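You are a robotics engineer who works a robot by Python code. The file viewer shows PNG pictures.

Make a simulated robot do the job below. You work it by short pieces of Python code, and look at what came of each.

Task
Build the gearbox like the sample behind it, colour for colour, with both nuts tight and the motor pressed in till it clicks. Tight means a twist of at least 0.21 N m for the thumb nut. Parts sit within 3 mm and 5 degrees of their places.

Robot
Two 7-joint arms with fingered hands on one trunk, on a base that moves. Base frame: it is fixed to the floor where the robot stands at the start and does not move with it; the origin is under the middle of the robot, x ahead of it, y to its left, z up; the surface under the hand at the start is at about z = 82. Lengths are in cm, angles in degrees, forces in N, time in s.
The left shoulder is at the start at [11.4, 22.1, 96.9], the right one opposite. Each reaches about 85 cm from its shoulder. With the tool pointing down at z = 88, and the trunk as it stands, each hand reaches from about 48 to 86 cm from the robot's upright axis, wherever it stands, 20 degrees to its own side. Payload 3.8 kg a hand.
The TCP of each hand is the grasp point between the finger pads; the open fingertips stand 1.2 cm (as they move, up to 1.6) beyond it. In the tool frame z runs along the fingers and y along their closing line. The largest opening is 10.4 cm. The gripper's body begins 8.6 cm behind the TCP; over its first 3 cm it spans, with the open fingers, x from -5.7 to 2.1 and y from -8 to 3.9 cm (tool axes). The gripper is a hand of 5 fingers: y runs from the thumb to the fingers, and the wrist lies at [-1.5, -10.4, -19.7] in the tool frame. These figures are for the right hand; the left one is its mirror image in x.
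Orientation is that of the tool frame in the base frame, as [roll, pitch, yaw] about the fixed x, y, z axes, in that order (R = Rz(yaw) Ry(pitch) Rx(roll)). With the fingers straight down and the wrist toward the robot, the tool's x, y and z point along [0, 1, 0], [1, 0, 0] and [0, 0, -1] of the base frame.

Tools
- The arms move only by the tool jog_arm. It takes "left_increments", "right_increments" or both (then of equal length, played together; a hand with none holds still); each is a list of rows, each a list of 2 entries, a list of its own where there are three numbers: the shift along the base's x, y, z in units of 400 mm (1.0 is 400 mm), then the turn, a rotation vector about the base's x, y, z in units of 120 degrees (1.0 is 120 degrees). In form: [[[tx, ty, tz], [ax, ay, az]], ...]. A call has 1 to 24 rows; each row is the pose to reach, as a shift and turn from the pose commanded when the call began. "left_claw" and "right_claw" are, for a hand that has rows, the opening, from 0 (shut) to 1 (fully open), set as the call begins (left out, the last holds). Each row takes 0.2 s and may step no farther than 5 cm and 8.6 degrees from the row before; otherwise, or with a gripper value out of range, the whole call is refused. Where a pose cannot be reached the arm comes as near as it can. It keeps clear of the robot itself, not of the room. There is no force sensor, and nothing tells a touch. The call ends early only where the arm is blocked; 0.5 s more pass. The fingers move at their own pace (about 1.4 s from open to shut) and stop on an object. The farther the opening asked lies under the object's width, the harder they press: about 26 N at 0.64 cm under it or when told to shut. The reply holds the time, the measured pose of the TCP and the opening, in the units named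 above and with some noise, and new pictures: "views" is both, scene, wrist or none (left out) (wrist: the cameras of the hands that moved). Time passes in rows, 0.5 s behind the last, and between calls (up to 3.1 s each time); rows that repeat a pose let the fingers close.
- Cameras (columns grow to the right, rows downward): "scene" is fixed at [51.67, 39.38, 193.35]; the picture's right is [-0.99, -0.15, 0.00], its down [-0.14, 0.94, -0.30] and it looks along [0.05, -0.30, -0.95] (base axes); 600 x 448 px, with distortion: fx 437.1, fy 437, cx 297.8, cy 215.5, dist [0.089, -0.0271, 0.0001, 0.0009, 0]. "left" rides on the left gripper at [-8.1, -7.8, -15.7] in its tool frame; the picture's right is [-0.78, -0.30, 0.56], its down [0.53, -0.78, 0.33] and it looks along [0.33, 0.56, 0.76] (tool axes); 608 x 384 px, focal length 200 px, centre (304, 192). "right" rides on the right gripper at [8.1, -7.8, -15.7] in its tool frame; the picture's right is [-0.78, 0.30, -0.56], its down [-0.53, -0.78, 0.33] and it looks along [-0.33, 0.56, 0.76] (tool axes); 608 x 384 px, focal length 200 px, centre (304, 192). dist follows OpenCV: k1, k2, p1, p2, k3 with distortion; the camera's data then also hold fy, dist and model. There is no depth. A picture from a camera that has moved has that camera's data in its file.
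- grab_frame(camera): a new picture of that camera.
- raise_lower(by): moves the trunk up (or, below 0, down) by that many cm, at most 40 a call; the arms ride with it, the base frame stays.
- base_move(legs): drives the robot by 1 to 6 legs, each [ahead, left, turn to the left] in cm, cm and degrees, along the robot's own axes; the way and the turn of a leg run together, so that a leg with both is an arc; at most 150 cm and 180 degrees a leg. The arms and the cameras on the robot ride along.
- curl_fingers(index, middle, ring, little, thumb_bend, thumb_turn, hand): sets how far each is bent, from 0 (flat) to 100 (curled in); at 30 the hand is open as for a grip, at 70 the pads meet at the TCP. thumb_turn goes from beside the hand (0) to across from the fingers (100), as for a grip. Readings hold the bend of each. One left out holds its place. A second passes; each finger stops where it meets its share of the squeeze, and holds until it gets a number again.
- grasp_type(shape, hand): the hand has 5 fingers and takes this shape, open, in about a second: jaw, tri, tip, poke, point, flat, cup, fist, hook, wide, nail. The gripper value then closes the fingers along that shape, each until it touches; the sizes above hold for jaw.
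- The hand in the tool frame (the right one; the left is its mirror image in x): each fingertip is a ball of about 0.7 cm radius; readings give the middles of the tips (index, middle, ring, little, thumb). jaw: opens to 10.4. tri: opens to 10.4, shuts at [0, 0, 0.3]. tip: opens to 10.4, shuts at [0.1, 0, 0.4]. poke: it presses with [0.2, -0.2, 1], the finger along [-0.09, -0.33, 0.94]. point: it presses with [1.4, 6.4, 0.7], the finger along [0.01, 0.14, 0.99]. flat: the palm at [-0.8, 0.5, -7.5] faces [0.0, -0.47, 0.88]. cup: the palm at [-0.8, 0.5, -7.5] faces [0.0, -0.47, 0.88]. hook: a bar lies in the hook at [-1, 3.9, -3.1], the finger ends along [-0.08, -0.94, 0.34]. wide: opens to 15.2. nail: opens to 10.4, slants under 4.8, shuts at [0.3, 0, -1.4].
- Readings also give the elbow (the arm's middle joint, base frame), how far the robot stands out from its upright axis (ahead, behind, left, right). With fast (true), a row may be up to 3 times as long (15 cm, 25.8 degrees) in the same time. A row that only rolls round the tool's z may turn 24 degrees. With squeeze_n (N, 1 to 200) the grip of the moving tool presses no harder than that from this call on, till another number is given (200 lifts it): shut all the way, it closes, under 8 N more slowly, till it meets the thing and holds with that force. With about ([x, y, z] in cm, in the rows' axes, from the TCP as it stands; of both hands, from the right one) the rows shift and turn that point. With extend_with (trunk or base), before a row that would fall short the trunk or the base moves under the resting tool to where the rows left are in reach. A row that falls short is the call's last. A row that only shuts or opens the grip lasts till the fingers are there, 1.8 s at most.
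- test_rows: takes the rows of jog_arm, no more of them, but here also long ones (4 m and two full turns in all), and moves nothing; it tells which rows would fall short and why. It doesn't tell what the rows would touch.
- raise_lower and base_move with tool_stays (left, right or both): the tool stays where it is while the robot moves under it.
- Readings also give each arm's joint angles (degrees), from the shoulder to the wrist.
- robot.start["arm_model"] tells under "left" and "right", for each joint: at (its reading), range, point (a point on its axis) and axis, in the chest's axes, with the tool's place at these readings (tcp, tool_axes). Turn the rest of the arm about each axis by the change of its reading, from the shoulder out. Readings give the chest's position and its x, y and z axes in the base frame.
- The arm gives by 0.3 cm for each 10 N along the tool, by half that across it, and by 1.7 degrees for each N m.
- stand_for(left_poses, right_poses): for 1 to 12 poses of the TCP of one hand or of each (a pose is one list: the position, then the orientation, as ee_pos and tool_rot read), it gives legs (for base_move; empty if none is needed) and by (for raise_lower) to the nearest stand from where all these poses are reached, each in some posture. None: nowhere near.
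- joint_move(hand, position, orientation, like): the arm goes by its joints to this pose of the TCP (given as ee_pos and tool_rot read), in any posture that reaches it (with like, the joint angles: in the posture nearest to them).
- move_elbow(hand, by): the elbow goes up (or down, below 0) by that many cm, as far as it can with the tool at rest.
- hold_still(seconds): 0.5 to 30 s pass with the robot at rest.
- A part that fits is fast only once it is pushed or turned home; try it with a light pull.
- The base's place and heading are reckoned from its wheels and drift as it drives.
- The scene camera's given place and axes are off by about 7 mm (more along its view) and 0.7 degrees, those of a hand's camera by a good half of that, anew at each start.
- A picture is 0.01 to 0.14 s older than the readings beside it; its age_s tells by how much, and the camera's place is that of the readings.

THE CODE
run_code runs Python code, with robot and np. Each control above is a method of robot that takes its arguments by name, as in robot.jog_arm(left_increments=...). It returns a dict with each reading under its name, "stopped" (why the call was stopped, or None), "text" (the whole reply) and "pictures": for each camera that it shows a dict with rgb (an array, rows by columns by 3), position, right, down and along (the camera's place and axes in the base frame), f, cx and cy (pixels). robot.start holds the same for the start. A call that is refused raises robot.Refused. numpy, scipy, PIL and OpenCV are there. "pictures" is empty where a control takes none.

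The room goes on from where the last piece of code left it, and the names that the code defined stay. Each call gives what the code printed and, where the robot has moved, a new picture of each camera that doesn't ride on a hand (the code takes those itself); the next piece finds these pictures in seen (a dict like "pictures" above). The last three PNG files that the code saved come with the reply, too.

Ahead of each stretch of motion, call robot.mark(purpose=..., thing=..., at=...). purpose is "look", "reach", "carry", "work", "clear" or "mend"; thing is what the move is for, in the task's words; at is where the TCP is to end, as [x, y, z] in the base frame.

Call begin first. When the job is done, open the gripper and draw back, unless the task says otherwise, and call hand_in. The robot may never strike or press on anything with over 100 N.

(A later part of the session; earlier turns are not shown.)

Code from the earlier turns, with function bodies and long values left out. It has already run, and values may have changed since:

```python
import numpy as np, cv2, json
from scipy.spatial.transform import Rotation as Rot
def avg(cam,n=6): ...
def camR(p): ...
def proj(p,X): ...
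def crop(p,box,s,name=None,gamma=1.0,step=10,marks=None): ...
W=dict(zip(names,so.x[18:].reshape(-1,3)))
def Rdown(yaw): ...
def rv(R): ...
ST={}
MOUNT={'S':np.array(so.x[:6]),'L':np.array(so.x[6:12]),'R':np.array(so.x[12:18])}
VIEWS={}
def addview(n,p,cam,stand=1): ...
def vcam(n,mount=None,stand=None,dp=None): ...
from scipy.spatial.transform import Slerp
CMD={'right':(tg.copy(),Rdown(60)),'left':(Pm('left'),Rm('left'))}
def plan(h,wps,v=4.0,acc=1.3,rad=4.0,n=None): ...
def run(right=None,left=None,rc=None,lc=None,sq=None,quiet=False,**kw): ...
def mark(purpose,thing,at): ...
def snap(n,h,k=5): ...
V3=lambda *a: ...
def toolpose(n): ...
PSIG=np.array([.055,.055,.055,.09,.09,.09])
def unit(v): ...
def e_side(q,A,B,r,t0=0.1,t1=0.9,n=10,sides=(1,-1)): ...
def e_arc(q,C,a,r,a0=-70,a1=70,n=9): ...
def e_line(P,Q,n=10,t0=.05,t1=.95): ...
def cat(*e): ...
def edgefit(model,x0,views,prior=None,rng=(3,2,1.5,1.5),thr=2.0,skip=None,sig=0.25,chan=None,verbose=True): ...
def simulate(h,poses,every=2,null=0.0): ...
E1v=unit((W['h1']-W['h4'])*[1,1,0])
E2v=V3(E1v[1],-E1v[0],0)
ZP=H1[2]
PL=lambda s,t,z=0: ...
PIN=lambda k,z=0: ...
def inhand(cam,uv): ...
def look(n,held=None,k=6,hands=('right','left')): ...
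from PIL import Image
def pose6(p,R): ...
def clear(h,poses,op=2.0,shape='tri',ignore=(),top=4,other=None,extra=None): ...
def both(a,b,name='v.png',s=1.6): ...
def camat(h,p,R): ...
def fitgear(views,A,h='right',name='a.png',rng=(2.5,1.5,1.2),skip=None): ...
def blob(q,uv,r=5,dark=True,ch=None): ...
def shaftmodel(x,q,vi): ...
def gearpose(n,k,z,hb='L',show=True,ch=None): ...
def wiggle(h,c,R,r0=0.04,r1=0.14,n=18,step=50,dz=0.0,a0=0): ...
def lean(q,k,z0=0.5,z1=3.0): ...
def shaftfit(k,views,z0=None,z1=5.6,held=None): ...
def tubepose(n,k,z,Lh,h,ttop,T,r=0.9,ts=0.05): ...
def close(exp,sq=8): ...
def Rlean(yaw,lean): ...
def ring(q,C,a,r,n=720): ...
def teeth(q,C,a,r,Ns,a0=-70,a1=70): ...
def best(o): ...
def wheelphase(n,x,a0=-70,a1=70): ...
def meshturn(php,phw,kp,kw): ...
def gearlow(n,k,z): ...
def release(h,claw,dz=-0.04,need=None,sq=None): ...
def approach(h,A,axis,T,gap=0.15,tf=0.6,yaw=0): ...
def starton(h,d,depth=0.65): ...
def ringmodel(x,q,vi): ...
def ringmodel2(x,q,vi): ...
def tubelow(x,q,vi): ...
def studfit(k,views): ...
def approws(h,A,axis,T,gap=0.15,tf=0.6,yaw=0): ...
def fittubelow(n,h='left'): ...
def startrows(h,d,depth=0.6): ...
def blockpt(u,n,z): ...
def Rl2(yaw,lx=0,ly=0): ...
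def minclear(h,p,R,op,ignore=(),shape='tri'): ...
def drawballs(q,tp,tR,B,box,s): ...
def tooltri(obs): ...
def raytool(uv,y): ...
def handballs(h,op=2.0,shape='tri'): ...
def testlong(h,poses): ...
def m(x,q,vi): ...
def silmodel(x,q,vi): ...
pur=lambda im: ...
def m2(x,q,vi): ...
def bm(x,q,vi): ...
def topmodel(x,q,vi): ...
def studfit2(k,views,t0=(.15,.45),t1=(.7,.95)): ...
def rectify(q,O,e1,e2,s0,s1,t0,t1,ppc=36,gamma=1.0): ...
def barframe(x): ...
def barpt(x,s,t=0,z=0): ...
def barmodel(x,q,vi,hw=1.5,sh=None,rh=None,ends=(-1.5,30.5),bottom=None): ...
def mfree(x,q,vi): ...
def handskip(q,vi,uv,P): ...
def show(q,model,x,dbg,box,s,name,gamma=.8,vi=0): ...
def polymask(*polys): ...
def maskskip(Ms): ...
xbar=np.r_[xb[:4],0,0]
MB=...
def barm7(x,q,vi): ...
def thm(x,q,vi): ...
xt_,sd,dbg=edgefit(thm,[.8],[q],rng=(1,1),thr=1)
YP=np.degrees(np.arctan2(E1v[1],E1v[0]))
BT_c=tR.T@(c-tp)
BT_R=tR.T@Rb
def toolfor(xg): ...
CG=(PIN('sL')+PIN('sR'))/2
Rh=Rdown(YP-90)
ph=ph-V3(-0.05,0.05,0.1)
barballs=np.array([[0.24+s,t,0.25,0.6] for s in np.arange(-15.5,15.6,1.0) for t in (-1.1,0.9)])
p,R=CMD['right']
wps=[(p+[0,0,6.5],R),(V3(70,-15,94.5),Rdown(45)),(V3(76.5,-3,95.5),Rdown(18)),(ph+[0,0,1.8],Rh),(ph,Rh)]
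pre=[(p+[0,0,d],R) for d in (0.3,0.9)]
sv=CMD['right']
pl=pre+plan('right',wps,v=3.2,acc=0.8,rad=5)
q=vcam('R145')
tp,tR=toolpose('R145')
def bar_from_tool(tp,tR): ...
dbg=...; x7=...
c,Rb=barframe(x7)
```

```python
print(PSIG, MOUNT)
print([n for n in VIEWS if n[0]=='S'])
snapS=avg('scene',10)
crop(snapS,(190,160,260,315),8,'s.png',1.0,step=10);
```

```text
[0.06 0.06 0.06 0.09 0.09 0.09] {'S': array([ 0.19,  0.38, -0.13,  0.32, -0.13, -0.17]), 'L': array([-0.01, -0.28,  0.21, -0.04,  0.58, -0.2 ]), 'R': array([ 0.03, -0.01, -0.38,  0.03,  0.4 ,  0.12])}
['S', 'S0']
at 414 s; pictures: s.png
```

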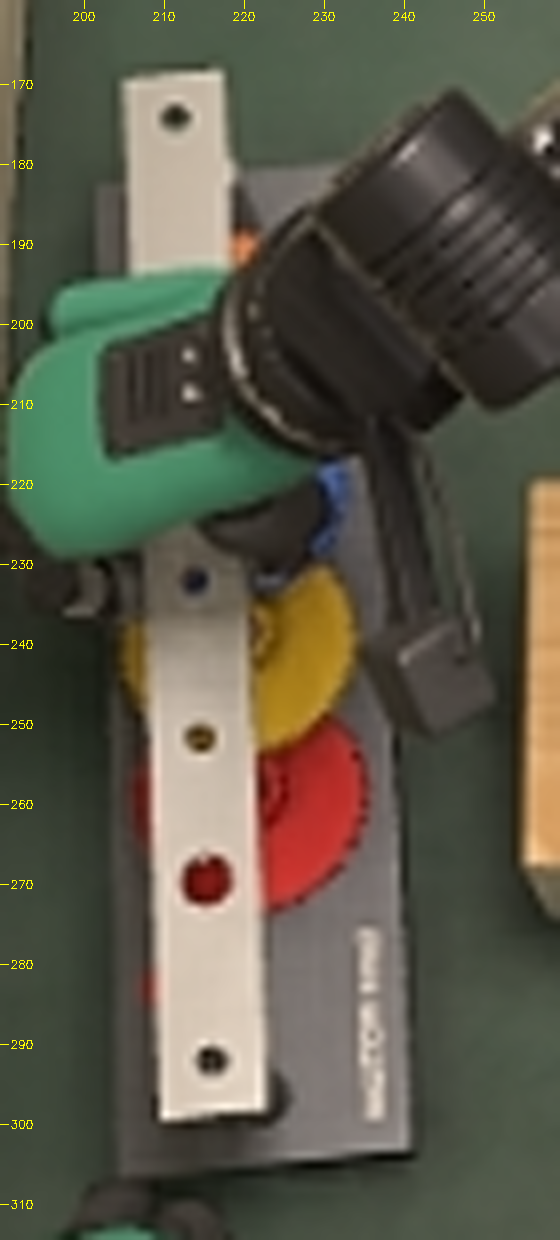

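```python
BTH=0.8
def occl_bar(q,P,x,m=0.12):
    c,Rb=barframe(x); o=(q['position']-c)@Rb; d=(P-q['position'])@Rb
    lo=np.array([-16-m,-1.5-m,-BTH-m]); hi=np.array([16+m,1.5+m,m])
    with np.errstate(divide='ignore',invalid='ignore'):
        t1=(lo-o)/d; t2=(hi-o)/d
    tn=np.minimum(t1,t2).max(1); tf=np.maximum(t1,t2).min(1); return (tn<tf)&(tn<1)&(tf>0)
def occl_cyl(q,P,c,r,z0,z1,m=0.1):
    o=q['position']; hid=np.zeros(len(P),bool)
    for z in np.linspace(z0,z1,max(2,int((z1-z0)/.4))):
        t=(z-o[2])/(P[:,2]-o[2]); X=o+t[:,None]*(P-o); hid|=(np.hypot(X[:,0]-c[0],X[:,1]-c[1])<r+m)&(t<0.995)&(t>0)
    return hid
GZ={'h1':0,'h2':.9,'h3':1.8,'h4':2.7}
def occl_build(q,P,tubes=True):
    hid=np.zeros(len(P),bool)
    for k,z in GZ.items(): hid|=occl_cyl(q,P,PIN(k),3.75,ZP+z,ZP+z+.9)|occl_cyl(q,P,PIN(k),1.3,ZP,ZP+z+1.9)|occl_cyl(q,P,PIN(k),.9,ZP,ZP+4.7)
    if tubes:
        for k in ('sL','sR'): hid|=occl_cyl(q,P,PIN(k),.9,ZP,ZP+4.72)
    return hid
def basefeat(q,cam):
    e=cat(e_line(PL(-21.56,-4.52),PL(11.4,-4.52),36),e_line(PL(-21.56,4.52),PL(11.4,4.52),24),e_line(PL(-21.56,-4.52),PL(-21.56,4.52),10),e_line(PL(11.4,-4.52),PL(11.4,4.52),12),e_arc(q,W['dot'],[0,0,1],.8,0,340,18))
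    ok=~occl_build(q,e[0]); out=[(e[0][ok],e[1][ok])]
    for k in ('sL','sR'):
        f=cat(e_side(q,PIN(k,0),PIN(k,4.72),.9,.1,.9,6),e_arc(q,PIN(k,4.72),[0,0,1],.9,-100,100,8))
        ok=~occl_build(q,f[0],False); out.append((f[0][ok],f[1][ok]))
    return cat(*out)
def handmask(q,cam,uv,P):
    h=np.zeros(len(P),bool)
    if cam!='S': h|=inhand(cam,uv) if cam=='L' else (HMB[np.clip(np.round(uv[:,1]).astype(int),0,383),np.clip(np.round(uv[:,0]).astype(int),0,607)]>0)
    for hh in ('left','right'):
        if hh[0].upper()==cam: continue
        p,R=CMD[hh]; B=handballs(hh,ST[hh+'_opening'],ST[hh+'_shape']); C=p+B[:,:3]@R.T
        o=q['position']; d=P-o; Ln=np.linalg.norm(d,axis=1); d=d/Ln[:,None]
        t=(C-o)@d.T; dist=np.linalg.norm((C-o)[:,None]-t[...,None]*d[None],axis=2)
        h|=((dist<B[:,3][:,None]*1.1+0.25)&(t<Ln[None]+0.3)&(t>3)).any(0)
    return h
HMB=MB|polymask([(350,150),(420,150),(608,240),(608,384),(415,384),(385,290),(350,210)],[(295,200),(315,172),(360,155),(360,205),(325,215)])
def barjoint(n,x0=None,name='a.png',useS=True,extra=None):
    global HMB
    names=['R'+n,'L'+n]+(['S'+n] if useS else [])
    for nn in names:
        if nn not in VIEWS:
            if nn[0]=='S': addview(nn,avg('scene',8),'S')
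            else: snap(nn,'right' if nn[0]=='R' else 'left',6)
        VIEWS[nn]['dp']=np.zeros(6)
    qs=[vcam(nn) for nn in names]
    if x0 is None:
        tp,tR=toolpose(names[0]); x0=bar_from_tool(tp,tR)
        x0,_,_=edgefit(barm7,np.r_[x0,0.04],[qs[0]],skip=maskskip([HMB]),rng=(3,2,1.2),thr=3,prior=lambda x:np.r_[(x[6]-.03)/.02,x[5]/3],verbose=False); x0=x0[:6]
    F=[]
    for nn,q in zip(names,qs):
        P,T=basefeat(q,nn[0]); ok=~occl_bar(q,P,x0); F.append((P[ok],T[ok]))
    def bm(x,q,vi):
        g=x[6+6*len(names)+vi]
        e=barmodel(x[:6],q,vi,hw=1.5+g,rh=np.array([.45,.45,.45,.45,.77,.45])-g,ends=(-1.5-g,30.5+g))
        if vi==1: e=cat(e,e_line(barpt(x,30.5,-1.5,-BTH),barpt(x,30.5,1.5,-BTH),6),e_line(barpt(x,17,1.5,-BTH),barpt(x,30.5,1.5,-BTH),12))
        return e
    def m(x,q,vi):
        P,T=cat(bm(x,q,vi),F[vi]); q1=vcam(names[vi],dp=x[6+6*vi:12+6*vi]); M=camR(q)@camR(q1).T
        return (P-q1['position'])@M.T+q['position'],T@M.T
    sg=np.r_[PSIG*1.3,PSIG*1.3,[.05,.05,.05,.03,.03,.03]][:6*len(names)]
    xx=np.r_[x0,np.zeros(6*len(names)),np.full(len(names),.02)]
    x,sd,dbg=edgefit(m,xx,qs,prior=lambda x:np.r_[x[6:6+6*len(names)]/sg,(x[6+6*len(names):]-.02)/.03],rng=(2.5,1.5,1.0,1.0),thr=1.5,sig=.25,verbose=False,skip=lambda q,vi,uv,P:handmask(q,names[vi][0],uv,P))
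    for i,nn in enumerate(names): VIEWS[nn]['dp']=x[6+6*i:12+6*i]
    print('dp',[np.round(VIEWS[nn]['dp'],2).tolist() for nn in names],'g',x[-len(names):],'n',[len(d) for d in dbg.values()])
    print('bar yaw %.2f pitch %.2f roll %.2f'%(x[3]-YP,x[4],x[5]),'sd',np.round(sd[:6],3).tolist())
    for k,s in (('sL',29),('h1',19.59),('h2',14.79),('h3',10.0),('h4',5.21),('sR',0)):
        d=barpt(x,s,0,-BTH)-PIN(k,0); print('  %s: s %+.3f t %+.3f z %.2f'%(k,d@E1v,d@E2v,d[2]))
    tp,tR=toolpose(names[0]); c,Rb=barframe(x); print('tool-CMD',tp-CMD['right'][0],np.degrees(rv(tR@CMD['right'][1].T)),'in tool',tR.T@(c-tp),np.degrees(rv(tR.T@Rb@BT_R.T)))
    if name:
        a=show(qs[0],m,x,dbg,(80,100,400,330),3,None,.8,0); b=show(qs[1],m,x,dbg,(235,0,375,230),3,None,.8,1)
        Image.fromarray(np.hstack([a,b])).save(name)
        if useS: show(qs[2],m,x,dbg,(190,160,260,315),5,'s.png',1,2)
    return x[:6]
xB=barjoint('146')
```

```text
dp [[0.06, 0.0, 0.04, 0.04, 0.09, 0.06], [-0.02, -0.0, 0.08, 0.02, 0.03, 0.09], [0.0, -0.02, -0.04, 0.0, -0.01, 0.02]] g [0.03 0.02 0.04] n [162, 198, 150]
bar yaw 0.38 pitch -0.80 roll 0.62 sd [0.011, 0.011, 0.021, 0.037, 0.071, 0.259]
  sL: s +0.108 t -0.066 z 8.26
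  h1: s +0.109 t -0.003 z 8.39
  h2: s +0.100 t +0.029 z 8.46
  h3: s +0.100 t +0.061 z 8.52
  h4: s +0.101 t +0.094 z 8.59
  sR: s +0.111 t +0.129 z 8.66
tool-CMD [-0.08  0.17  0.06] [-0.17 -0.25  0.01] in tool [ 0.24 -0.07 -0.04] [ 1.24 -0.43 -0.37]
at 414 s; pictures: a.png, s.png
```

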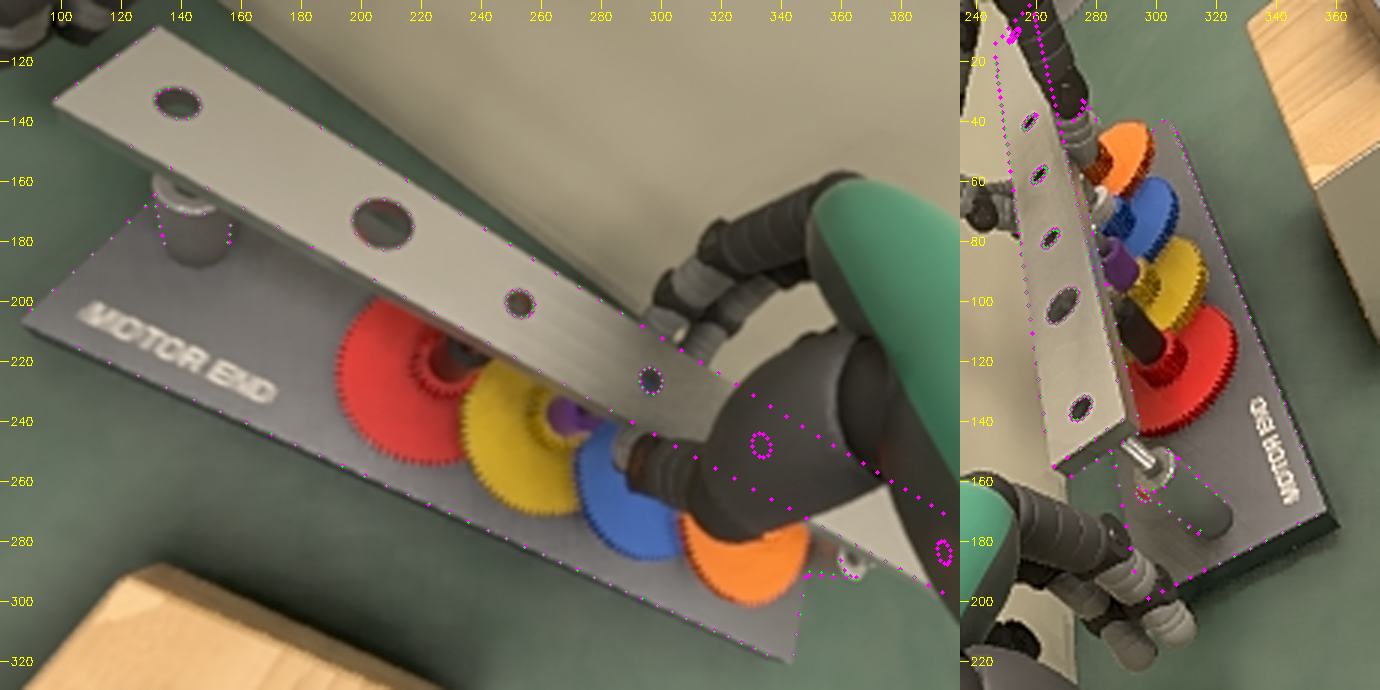

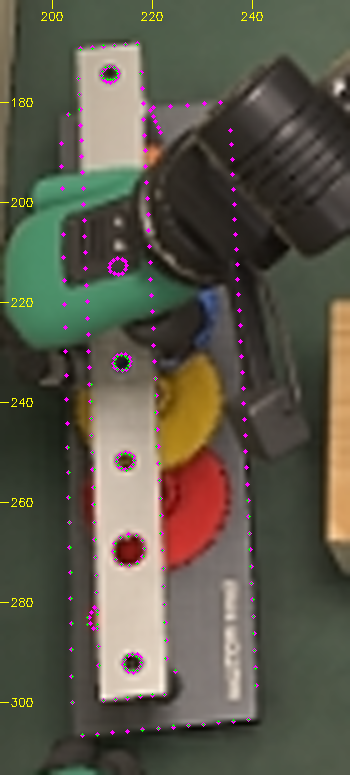

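```python
def barmove(x,ds=0,dt=0,dz=0,dyaw=0,dpitch=0,droll=0,s_about=29):
    """commanded pose after moving the bar's point s_about by (ds,dt,dz) and turning about it"""
    p,R=CMD['right']; A=barpt(x,s_about,0,-BTH)
    D=Rot.from_rotvec(np.radians(V3(0,0,dyaw)+dpitch*E2v+droll*E1v)).as_matrix()
    return A+ds*E1v+dt*E2v+V3(0,0,dz)+D@(p-A),D@R
# sign check: positive dpitch lifts the motor end
print(Rot.from_rotvec(0.1*E2v).apply(E1v))
p1,R1=barmove(xB,ds=-0.10,dt=0.066,dz=-(8.26-7.1-0.28),dyaw=-0.28,dpitch=-0.3)
p,R=CMD['right']; dz=p[2]-p1[2]; print(p1-p)
run(right=[(p1+[0,0,dz*f],R1) for f in (0.85,0.5,0.18,0)])
xB=barjoint('147')
```

```text
[-0.24  0.97  0.1 ]
[ 0.02 -0.09 -0.8 ]
right n 4 at [75.89 14.14 92.2 ] err [-0.06  0.02 -0.07] [ 0.24 -0.15 -0.15] open 2.26 q [132.  10. -97.  60.  82. -71.  48.] elb [ 47. -16. 107.]
dp [[0.01, 0.02, -0.01, -0.03, 0.05, 0.05], [-0.03, -0.01, 0.08, 0.0, 0.03, 0.13], [0.01, -0.01, -0.06, 0.0, -0.0, 0.03]] g [0.03 0.02 0.04] n [160, 197, 152]
bar yaw -0.10 pitch -0.76 roll 0.59 sd [0.011, 0.01, 0.02, 0.038, 0.068, 0.259]
  sL: s -0.079 t +0.048 z 7.46
  h1: s -0.078 t +0.032 z 7.59
  h2: s -0.087 t +0.024 z 7.65
  h3: s -0.087 t +0.016 z 7.72
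  h4: s -0.086 t +0.008 z 7.78
  sR: s -0.076 t -0.001 z 7.85
tool-CMD [-0.07  0.08  0.07] [ 0.11 -0.18 -0.21] in tool [ 0.24 -0.07 -0.03] [ 1.21 -0.38 -0.38]
at 415 s; pictures: scene, a.png, s.png
```

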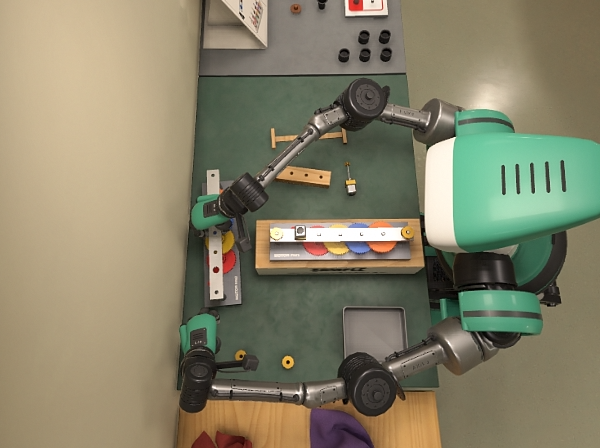

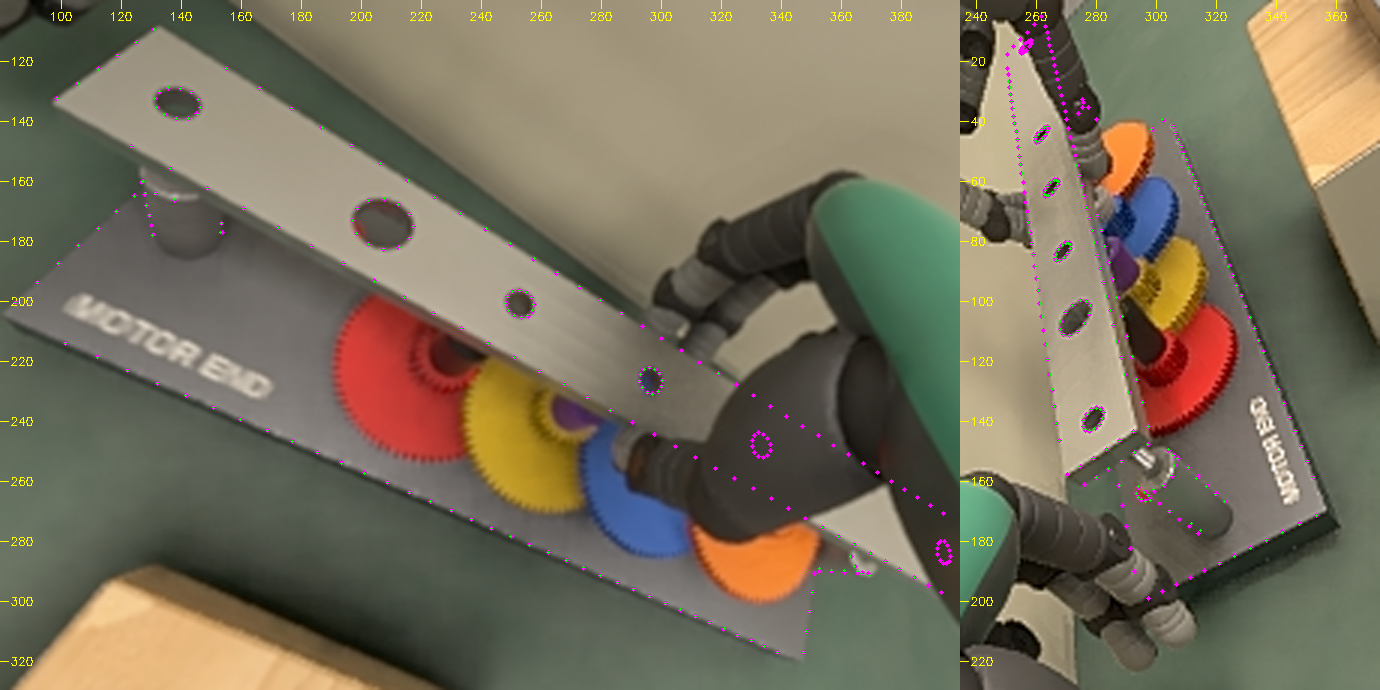

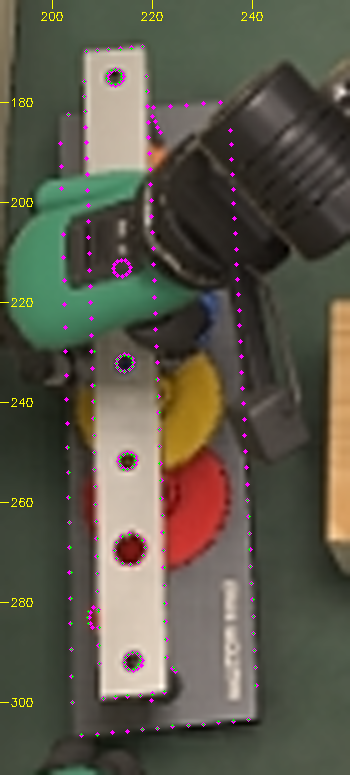

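```python
d=0.045*E1v-0.02*E2v
starton('right',d,depth=0.66)
xB=barjoint('148')
```

```text
right n 4 at [75.93 14.26 91.57] err [ 0.01  0.1  -0.04] [ 0.24 -0.15 -0.15] open 2.26 q [132.  10. -98.  61.  82. -70.  48.] elb [ 46. -16. 107.]
dp [[-0.03, -0.08, 0.05, 0.02, 0.04, 0.08], [-0.05, -0.01, 0.07, 0.01, 0.03, 0.15], [0.0, -0.01, -0.03, 0.0, -0.0, 0.03]] g [0.03 0.02 0.04] n [154, 198, 152]
bar yaw -0.05 pitch -0.74 roll 0.71 sd [0.011, 0.01, 0.021, 0.039, 0.074, 0.266]
  sL: s +0.006 t +0.045 z 6.82
  h1: s +0.007 t +0.037 z 6.94
  h2: s -0.003 t +0.033 z 7.01
  h3: s -0.003 t +0.029 z 7.07
  h4: s -0.002 t +0.025 z 7.13
  sR: s +0.008 t +0.021 z 7.20
tool-CMD [-0.04  0.12  0.08] [ 0.19 -0.17 -0.22] in tool [ 0.24 -0.07 -0.03] [ 1.33 -0.44 -0.44]
at 416 s; pictures: scene, a.png, s.png
```

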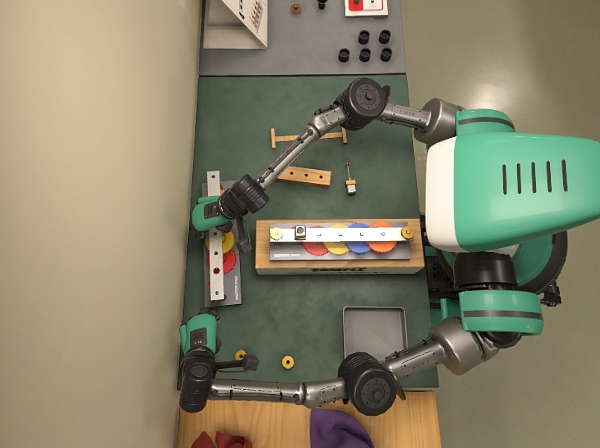

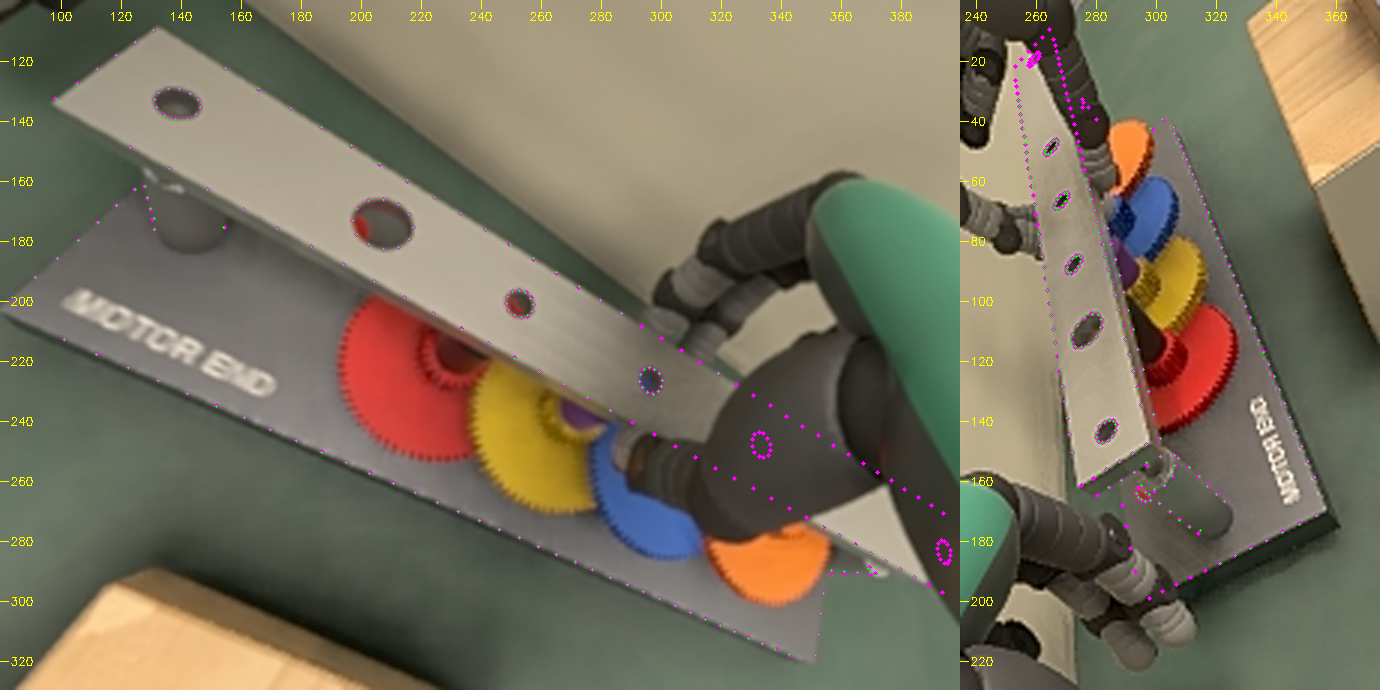

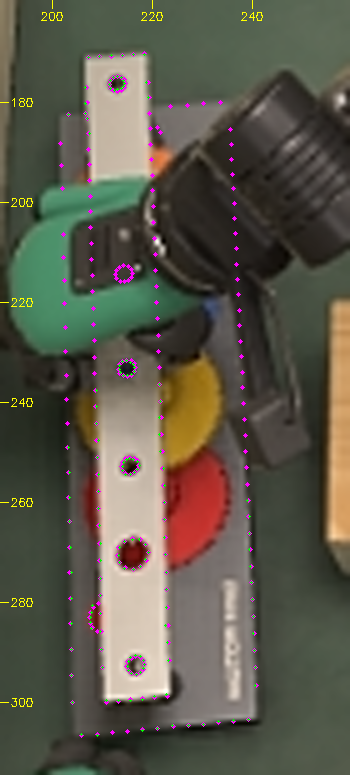

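```python
starton('right',[0,0],depth=0.68)
xB=barjoint('149')
```

```text
right n 4 at [75.86 14.13 90.82] err [-0.06 -0.03 -0.11] [ 0.24 -0.15 -0.15] open 2.26 q [131.  10. -98.  62.  82. -69.  49.] elb [ 47. -16. 107.]
dp [[-0.02, -0.03, -0.01, -0.06, 0.03, 0.08], [-0.03, 0.02, 0.09, 0.08, 0.05, 0.11], [0.01, -0.0, -0.02, -0.01, 0.0, 0.11]] g [0.04 0.02 0.03] n [146, 188, 157]
bar yaw -0.18 pitch -0.93 roll 0.77 sd [0.011, 0.01, 0.019, 0.042, 0.068, 0.279]
  sL: s -0.067 t +0.054 z 6.08
  h1: s -0.066 t +0.025 z 6.23
  h2: s -0.076 t +0.010 z 6.31
  h3: s -0.075 t -0.004 z 6.39
  h4: s -0.074 t -0.019 z 6.46
  sR: s -0.064 t -0.035 z 6.55
tool-CMD [-0.05  0.04  0.06] [ 0.24 -0.2  -0.25] in tool [ 0.24 -0.06 -0.03] [ 1.45 -0.67 -0.35]
at 417 s; pictures: scene, a.png, s.png
```

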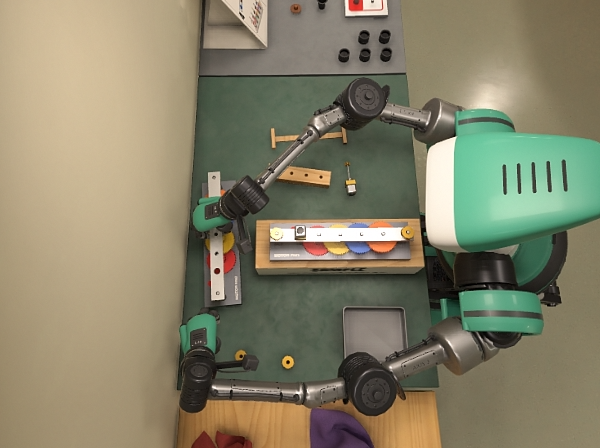

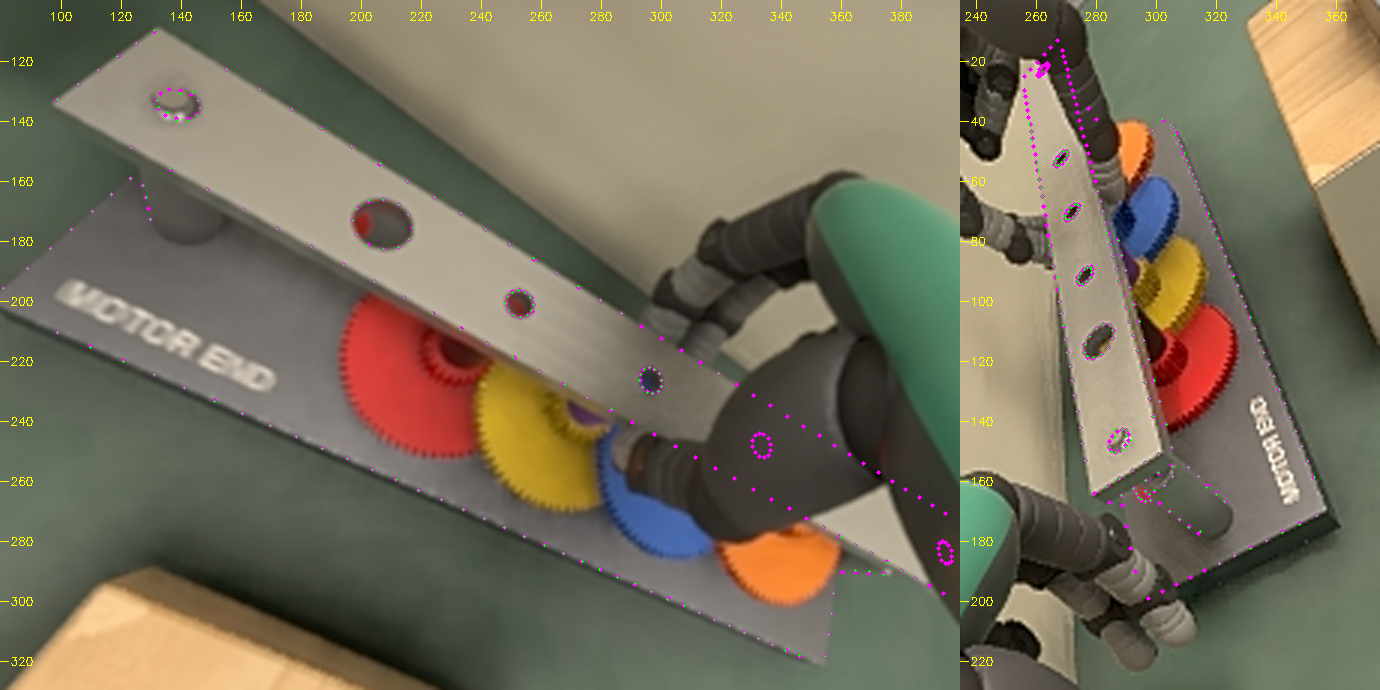

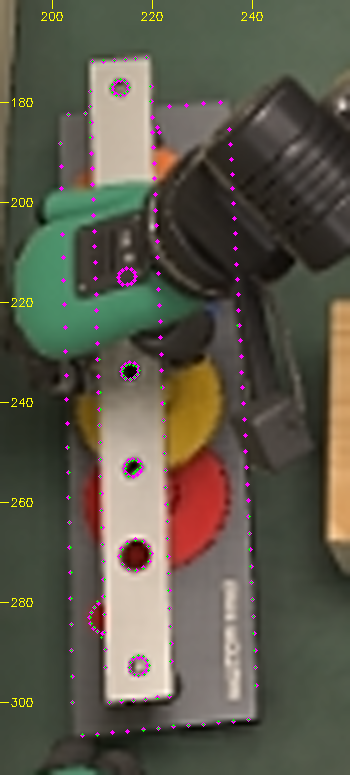

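```python
starton('right',0.06*E1v,depth=0.75)
xB=barjoint('150')
```

```text
right n 4 at [75.93 14.26 90.2 ] err [0.03 0.05 0.02] [ 0.14 -0.17 -0.05] open 2.26 q [130.  10. -99.  62.  81. -69.  49.] elb [ 47. -16. 106.]
dp [[0.03, -0.04, -0.16, -0.08, 0.09, 0.14], [-0.05, -0.03, 0.04, -0.03, 0.05, 0.16], [0.01, -0.01, -0.03, -0.0, -0.0, 0.09]] g [0.03 0.02 0.02] n [145, 176, 154]
bar yaw 0.07 pitch -2.01 roll 0.48 sd [0.012, 0.011, 0.021, 0.043, 0.074, 0.293]
  sL: s +0.047 t +0.046 z 5.13
  h1: s +0.053 t +0.058 z 5.46
  h2: s +0.045 t +0.064 z 5.63
  h3: s +0.048 t +0.070 z 5.80
  h4: s +0.051 t +0.076 z 5.97
  sR: s +0.065 t +0.083 z 6.15
tool-CMD [-0.01  0.13  0.13] [ 0.12 -0.15 -0.2 ] in tool [ 0.24 -0.08 -0.04] [ 1.07 -1.65 -0.54]
at 418 s; pictures: scene, a.png, s.png
```

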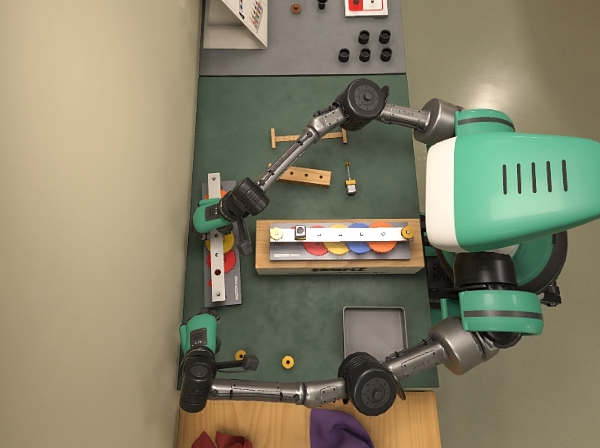

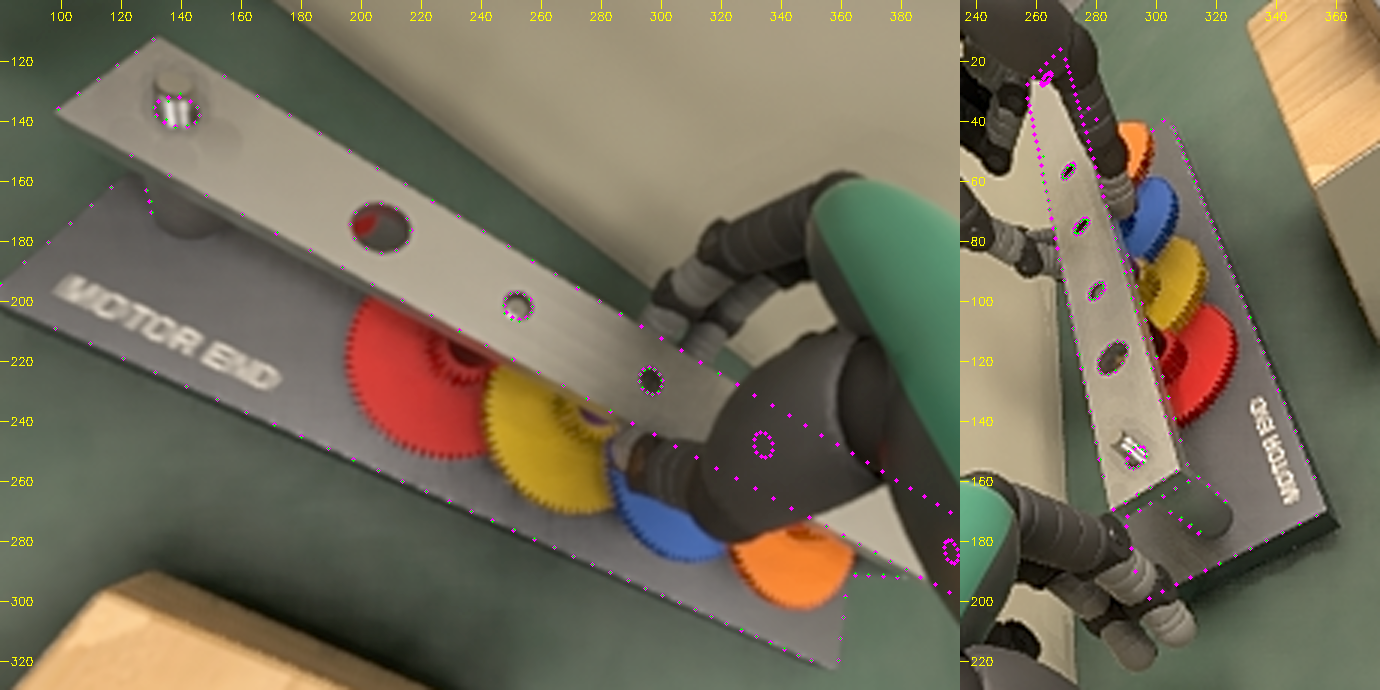

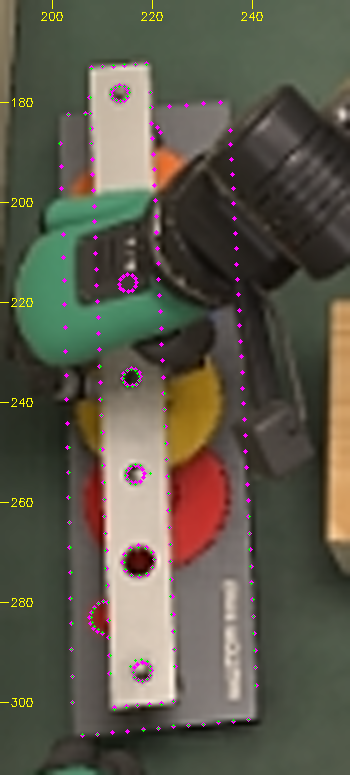

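```python
n='R142'; VIEWS[n]['dp']=np.zeros(6); q=vcam(n)
M142=polymask([(278,240),(300,232),(315,232),(345,200),(290,205),(300,175),(360,150),(608,240),(608,384),(415,384),(380,262),(320,290),(278,262)])
e=cat(e_line(PL(-21.56,-4.52),PL(0,-4.52),36),e_line(PL(-21.56,4.52),PL(2,4.52),24),e_line(PL(-21.56,-4.52),PL(-21.56,4.52),12))
ok=~occl_build(q,e[0]); F=(e[0][ok],e[1][ok])
KS=('h2','h3','h4')
def m(x,q,vi):
    e=[F]
    for i,k in enumerate(KS):
        T=PIN(k,x[14])+x[6+2*i]*E1v+x[7+2*i]*E2v; a=unit(T-PIN(k,-1))
        e.append(e_arc(q,T-a*.07,a,x[15],90,270,12)); e.append(e_side(q,PIN(k,-1),T,x[15],5.8/7.05,6.8/7.05,5))
    e.append(e_side(q,PIN('sR',0)+x[12]*E1v+x[13]*E2v,PIN('sR',7.05)+x[12]*E1v+x[13]*E2v,x[15],.72,.96,8))
    P,T=cat(*e); q1=vcam(n,dp=x[:6]); M=camR(q)@camR(q1).T; return (P-q1['position'])@M.T+q['position'],T@M.T
x,sd,dbg=edgefit(m,np.r_[np.zeros(14),6.03,.39],[q],prior=lambda x:np.r_[x[:6]/PSIG/1.3,x[6:12]/.2,x[12:14]/.04,(x[14]-6.03)/.03,(x[15]-.39)/.02],rng=(2.5,1.5,1,1),thr=1.2,skip=maskskip([M142]))
show(q,m,x,dbg,(90,140,330,290),5.5,'a.png');
```

```text
fit [0.024, 0.028, -0.044, -0.098, 0.019, 0.162, -0.007, 0.047, 0.021, 0.033, 0.027, -0.003, -0.0, 0.004, 6.032, 0.409] sd [0.038, 0.053, 0.034, 0.104, 0.088, 0.068, 0.035, 0.024, 0.029, 0.025, 0.029, 0.024, 0.036, 0.031, 0.03, 0.005] n [113] med 0.10 px
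at 418 s; pictures: a.png
```

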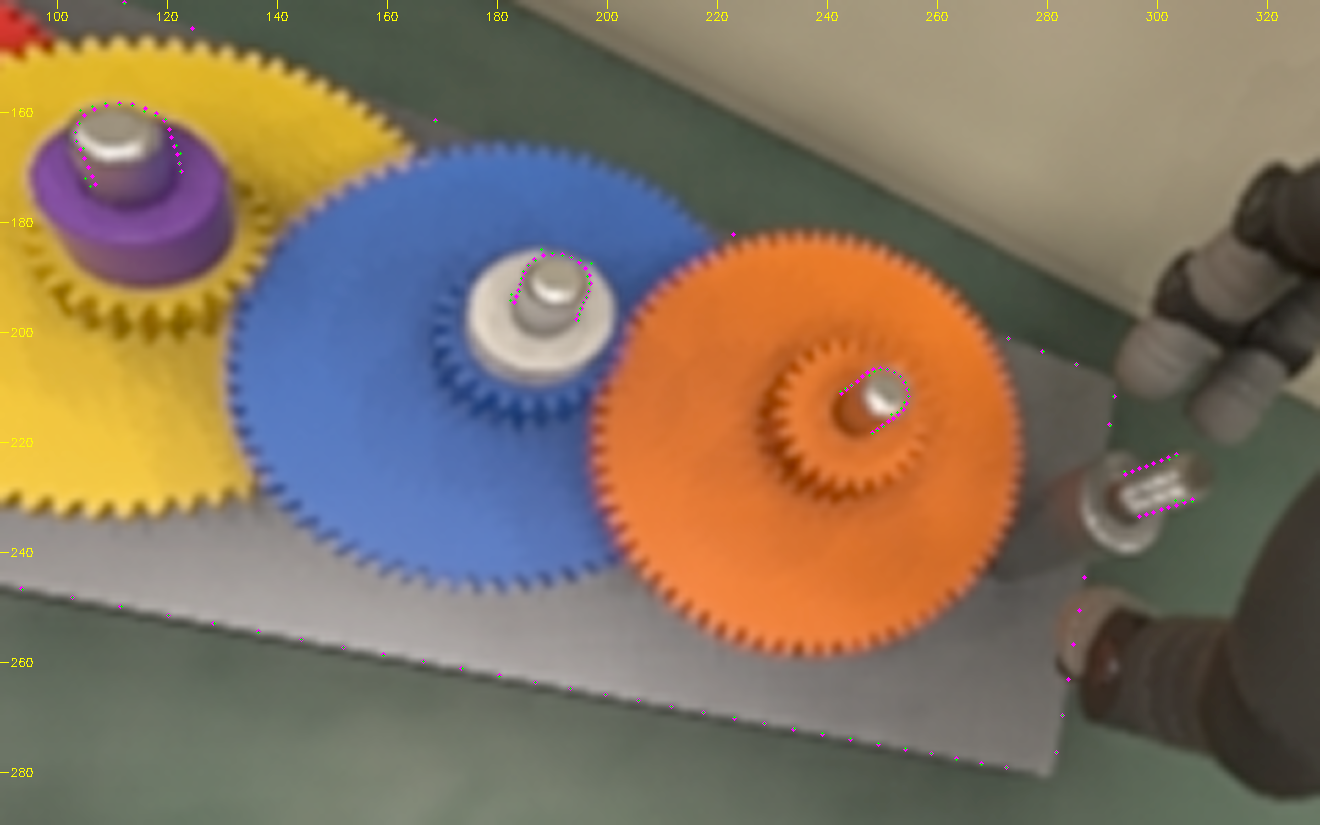

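```python
p,R=CMD['right']; d=-0.08*E2v-0.02*E1v
mark('mend','bar',p+d)
run(right=[(p+[0,0,0.33],R),(p+d+[0,0,0.38],R),(p+d+[0,0,0.3],R),(p+d+[0,0,0.05],R),(p+d+[0,0,-0.15],R)])
xB=barjoint('151',x0=xB)
```

```text
right n 5 at [75.9  14.15 89.98] err [ 0.07 -0.03 -0.05] [ 0.14 -0.17 -0.15] open 2.26 q [130.  11. -98.  63.  81. -69.  50.] elb [ 47. -16. 106.]
dp [[0.04, -0.06, -0.13, 0.02, 0.06, 0.09], [-0.07, -0.01, 0.03, 0.04, 0.05, 0.13], [0.0, 0.01, -0.0, -0.02, 0.0, 0.17]] g [0.02 0.01 0.01] n [147, 176, 158]
bar yaw -0.08 pitch -1.55 roll 0.09 sd [0.011, 0.01, 0.02, 0.043, 0.072, 0.292]
  sL: s +0.065 t -0.047 z 5.15
  h1: s +0.068 t -0.060 z 5.40
  h2: s +0.060 t -0.066 z 5.53
  h3: s +0.062 t -0.073 z 5.66
  h4: s +0.064 t -0.079 z 5.79
  sR: s +0.075 t -0.086 z 5.93
tool-CMD [-0.06  0.15  0.14] [ 0.11 -0.19 -0.21] in tool [ 0.24 -0.09 -0.08] [ 0.72 -1.16 -0.41]
at 420 s; pictures: scene, a.png, s.png
```

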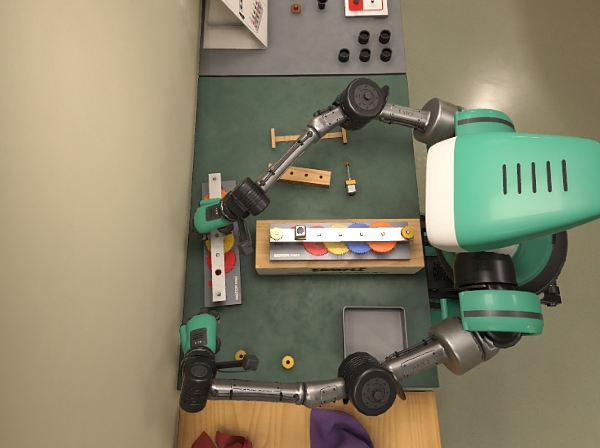

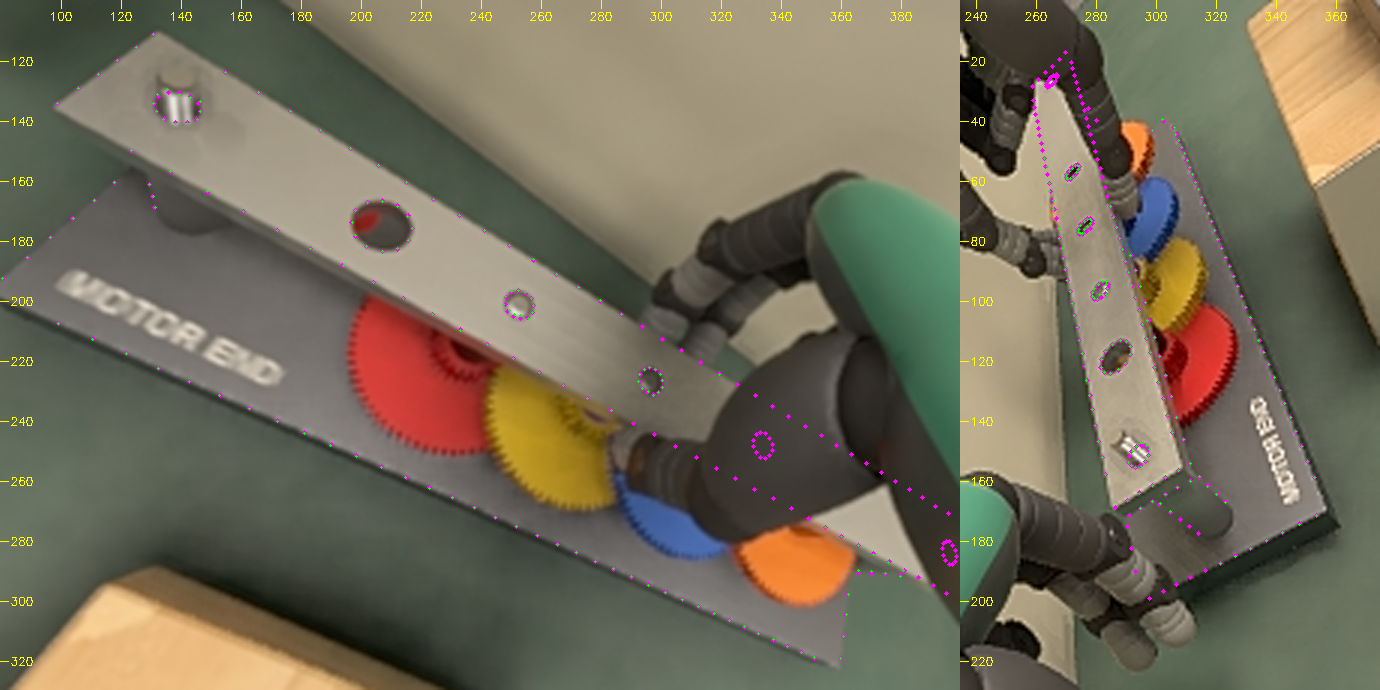

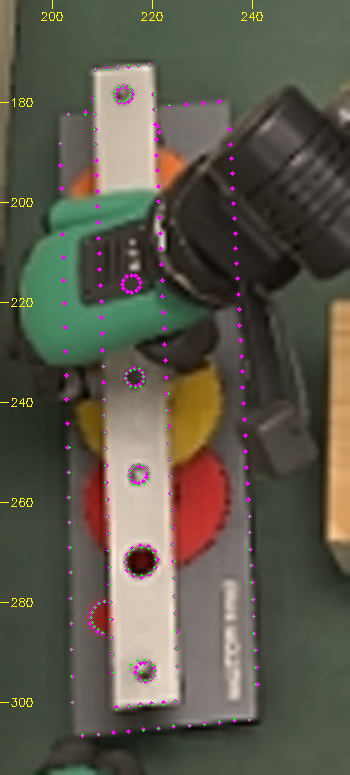

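```python
p,R=CMD['right']
p1,R1=barmove(xB,ds=-0.05,dt=0.035,dz=-0.22,dpitch=1.2,s_about=29)
print(p1-p)
mark('carry','bar',p1-[0,0,.25])
sl=Slerp([0,1],Rot.from_matrix([R,R1]))
run(right=[(p+(p1-p)*f,sl(f).as_matrix()) for f in (0.3,0.7,1)])
xB=barjoint('152')
```

```text
[ 0.05 -0.06 -0.53]
right n 3 at [75.8  14.27 89.52] err [-0.08  0.15  0.02] [ 0.15  0.24 -0.15] open 2.26 q [129.  11. -98.  63.  81. -68.  50.] elb [ 47. -16. 106.]
dp [[0.08, -0.2, 0.07, 0.02, 0.04, 0.1], [-0.83, 0.07, -0.0, 0.02, 1.83, -0.75], [0.04, 0.01, -0.06, -0.02, 0.01, 0.27]] g [-0.01  0.12 -0.01] n [142, 175, 160]
bar yaw -0.30 pitch -0.15 roll -1.48 sd [0.014, 0.012, 0.026, 0.05, 0.098, 0.389]
  sL: s +0.002 t +0.028 z 5.07
  h1: s +0.002 t -0.021 z 5.10
  h2: s -0.008 t -0.045 z 5.11
  h3: s -0.008 t -0.070 z 5.12
  h4: s -0.008 t -0.095 z 5.13
  sR: s +0.002 t -0.121 z 5.15
tool-CMD [-0.04  0.11  0.17] [ 0.23  0.18 -0.2 ] in tool [ 0.26 -0.13 -0.14] [-1.17 -1.17 -0.2 ]
at 421 s; pictures: scene, a.png, s.png
```

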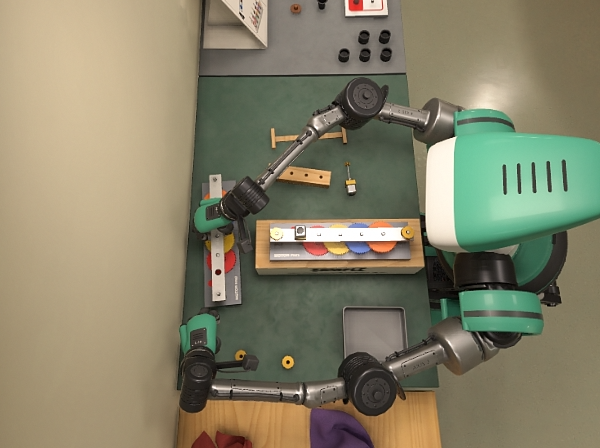

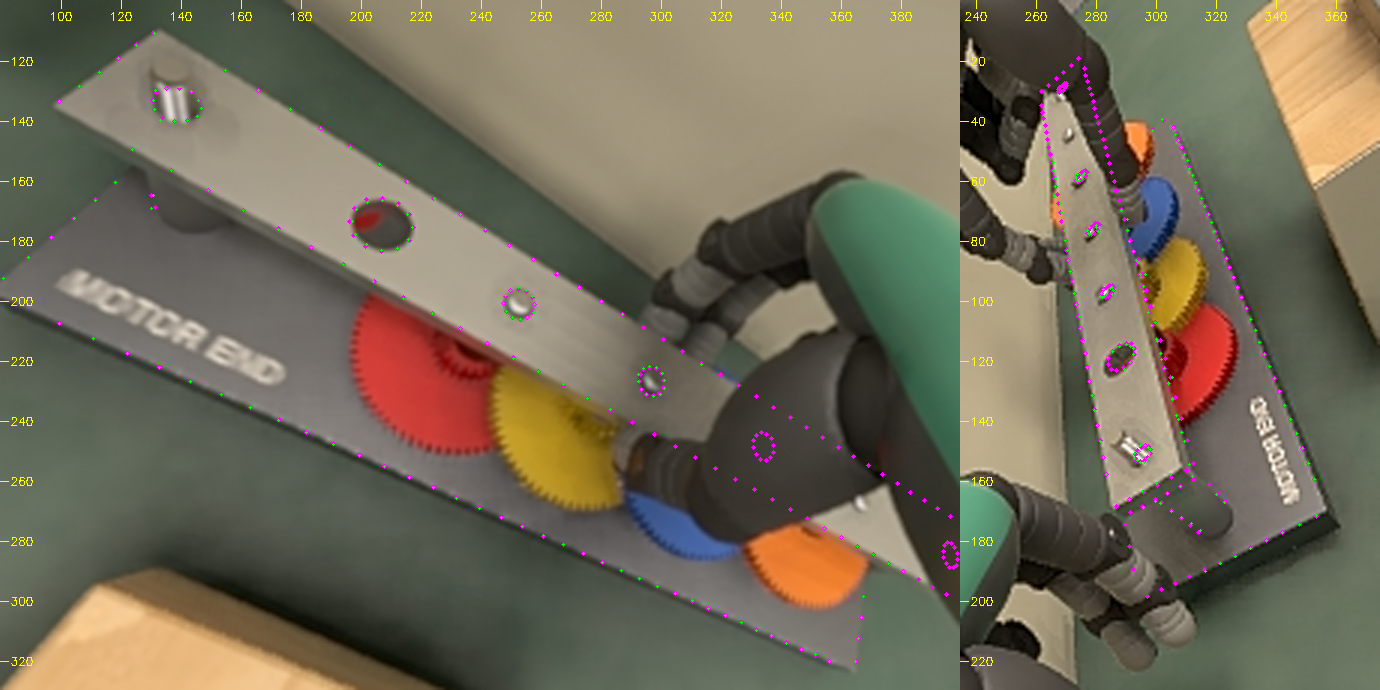

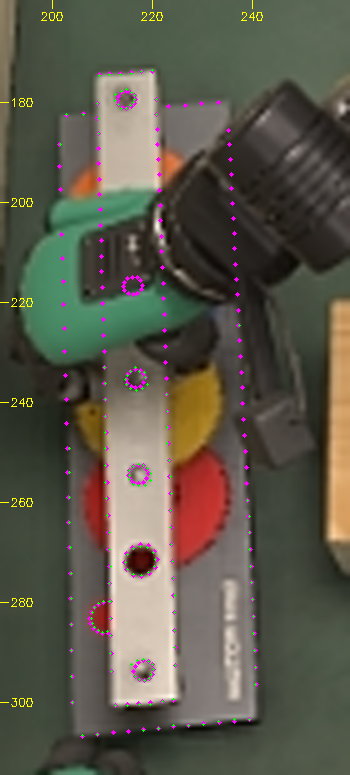

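```python
starton('right',0.03*E2v,depth=0.46)
x0=np.r_[CG[:2],ZP+4.72+.8,YP,0,0]
xB=barjoint('153',x0=x0)
```

```text
right n 4 at [75.93 14.06 89.42] err [ 0.02 -0.07  0.38] [0.2  0.04 0.05] open 2.23 q [129.  12. -98.  64.  81. -68.  50.] elb [ 47. -17. 106.]
dp [[-0.02, -0.09, -0.04, -0.06, 0.04, 0.11], [-0.08, -0.03, 0.0, -0.05, 0.04, 0.2], [0.0, -0.0, -0.03, -0.01, -0.0, 0.09]] g [0.02 0.01 0.01] n [136, 178, 158]
bar yaw -0.16 pitch 0.05 roll -0.29 sd [0.011, 0.01, 0.021, 0.044, 0.075, 0.303]
  sL: s +0.011 t +0.008 z 4.86
  h1: s +0.011 t -0.018 z 4.85
  h2: s +0.001 t -0.032 z 4.85
  h3: s +0.001 t -0.045 z 4.84
  h4: s +0.001 t -0.058 z 4.84
  sR: s +0.011 t -0.073 z 4.83
tool-CMD [-0.08  0.11  0.41] [ 0.25 -0.   -0.16] in tool [ 0.26 -0.1  -0.11] [ 0.19 -0.95 -0.28]
at 422 s; pictures: scene, a.png, s.png
```

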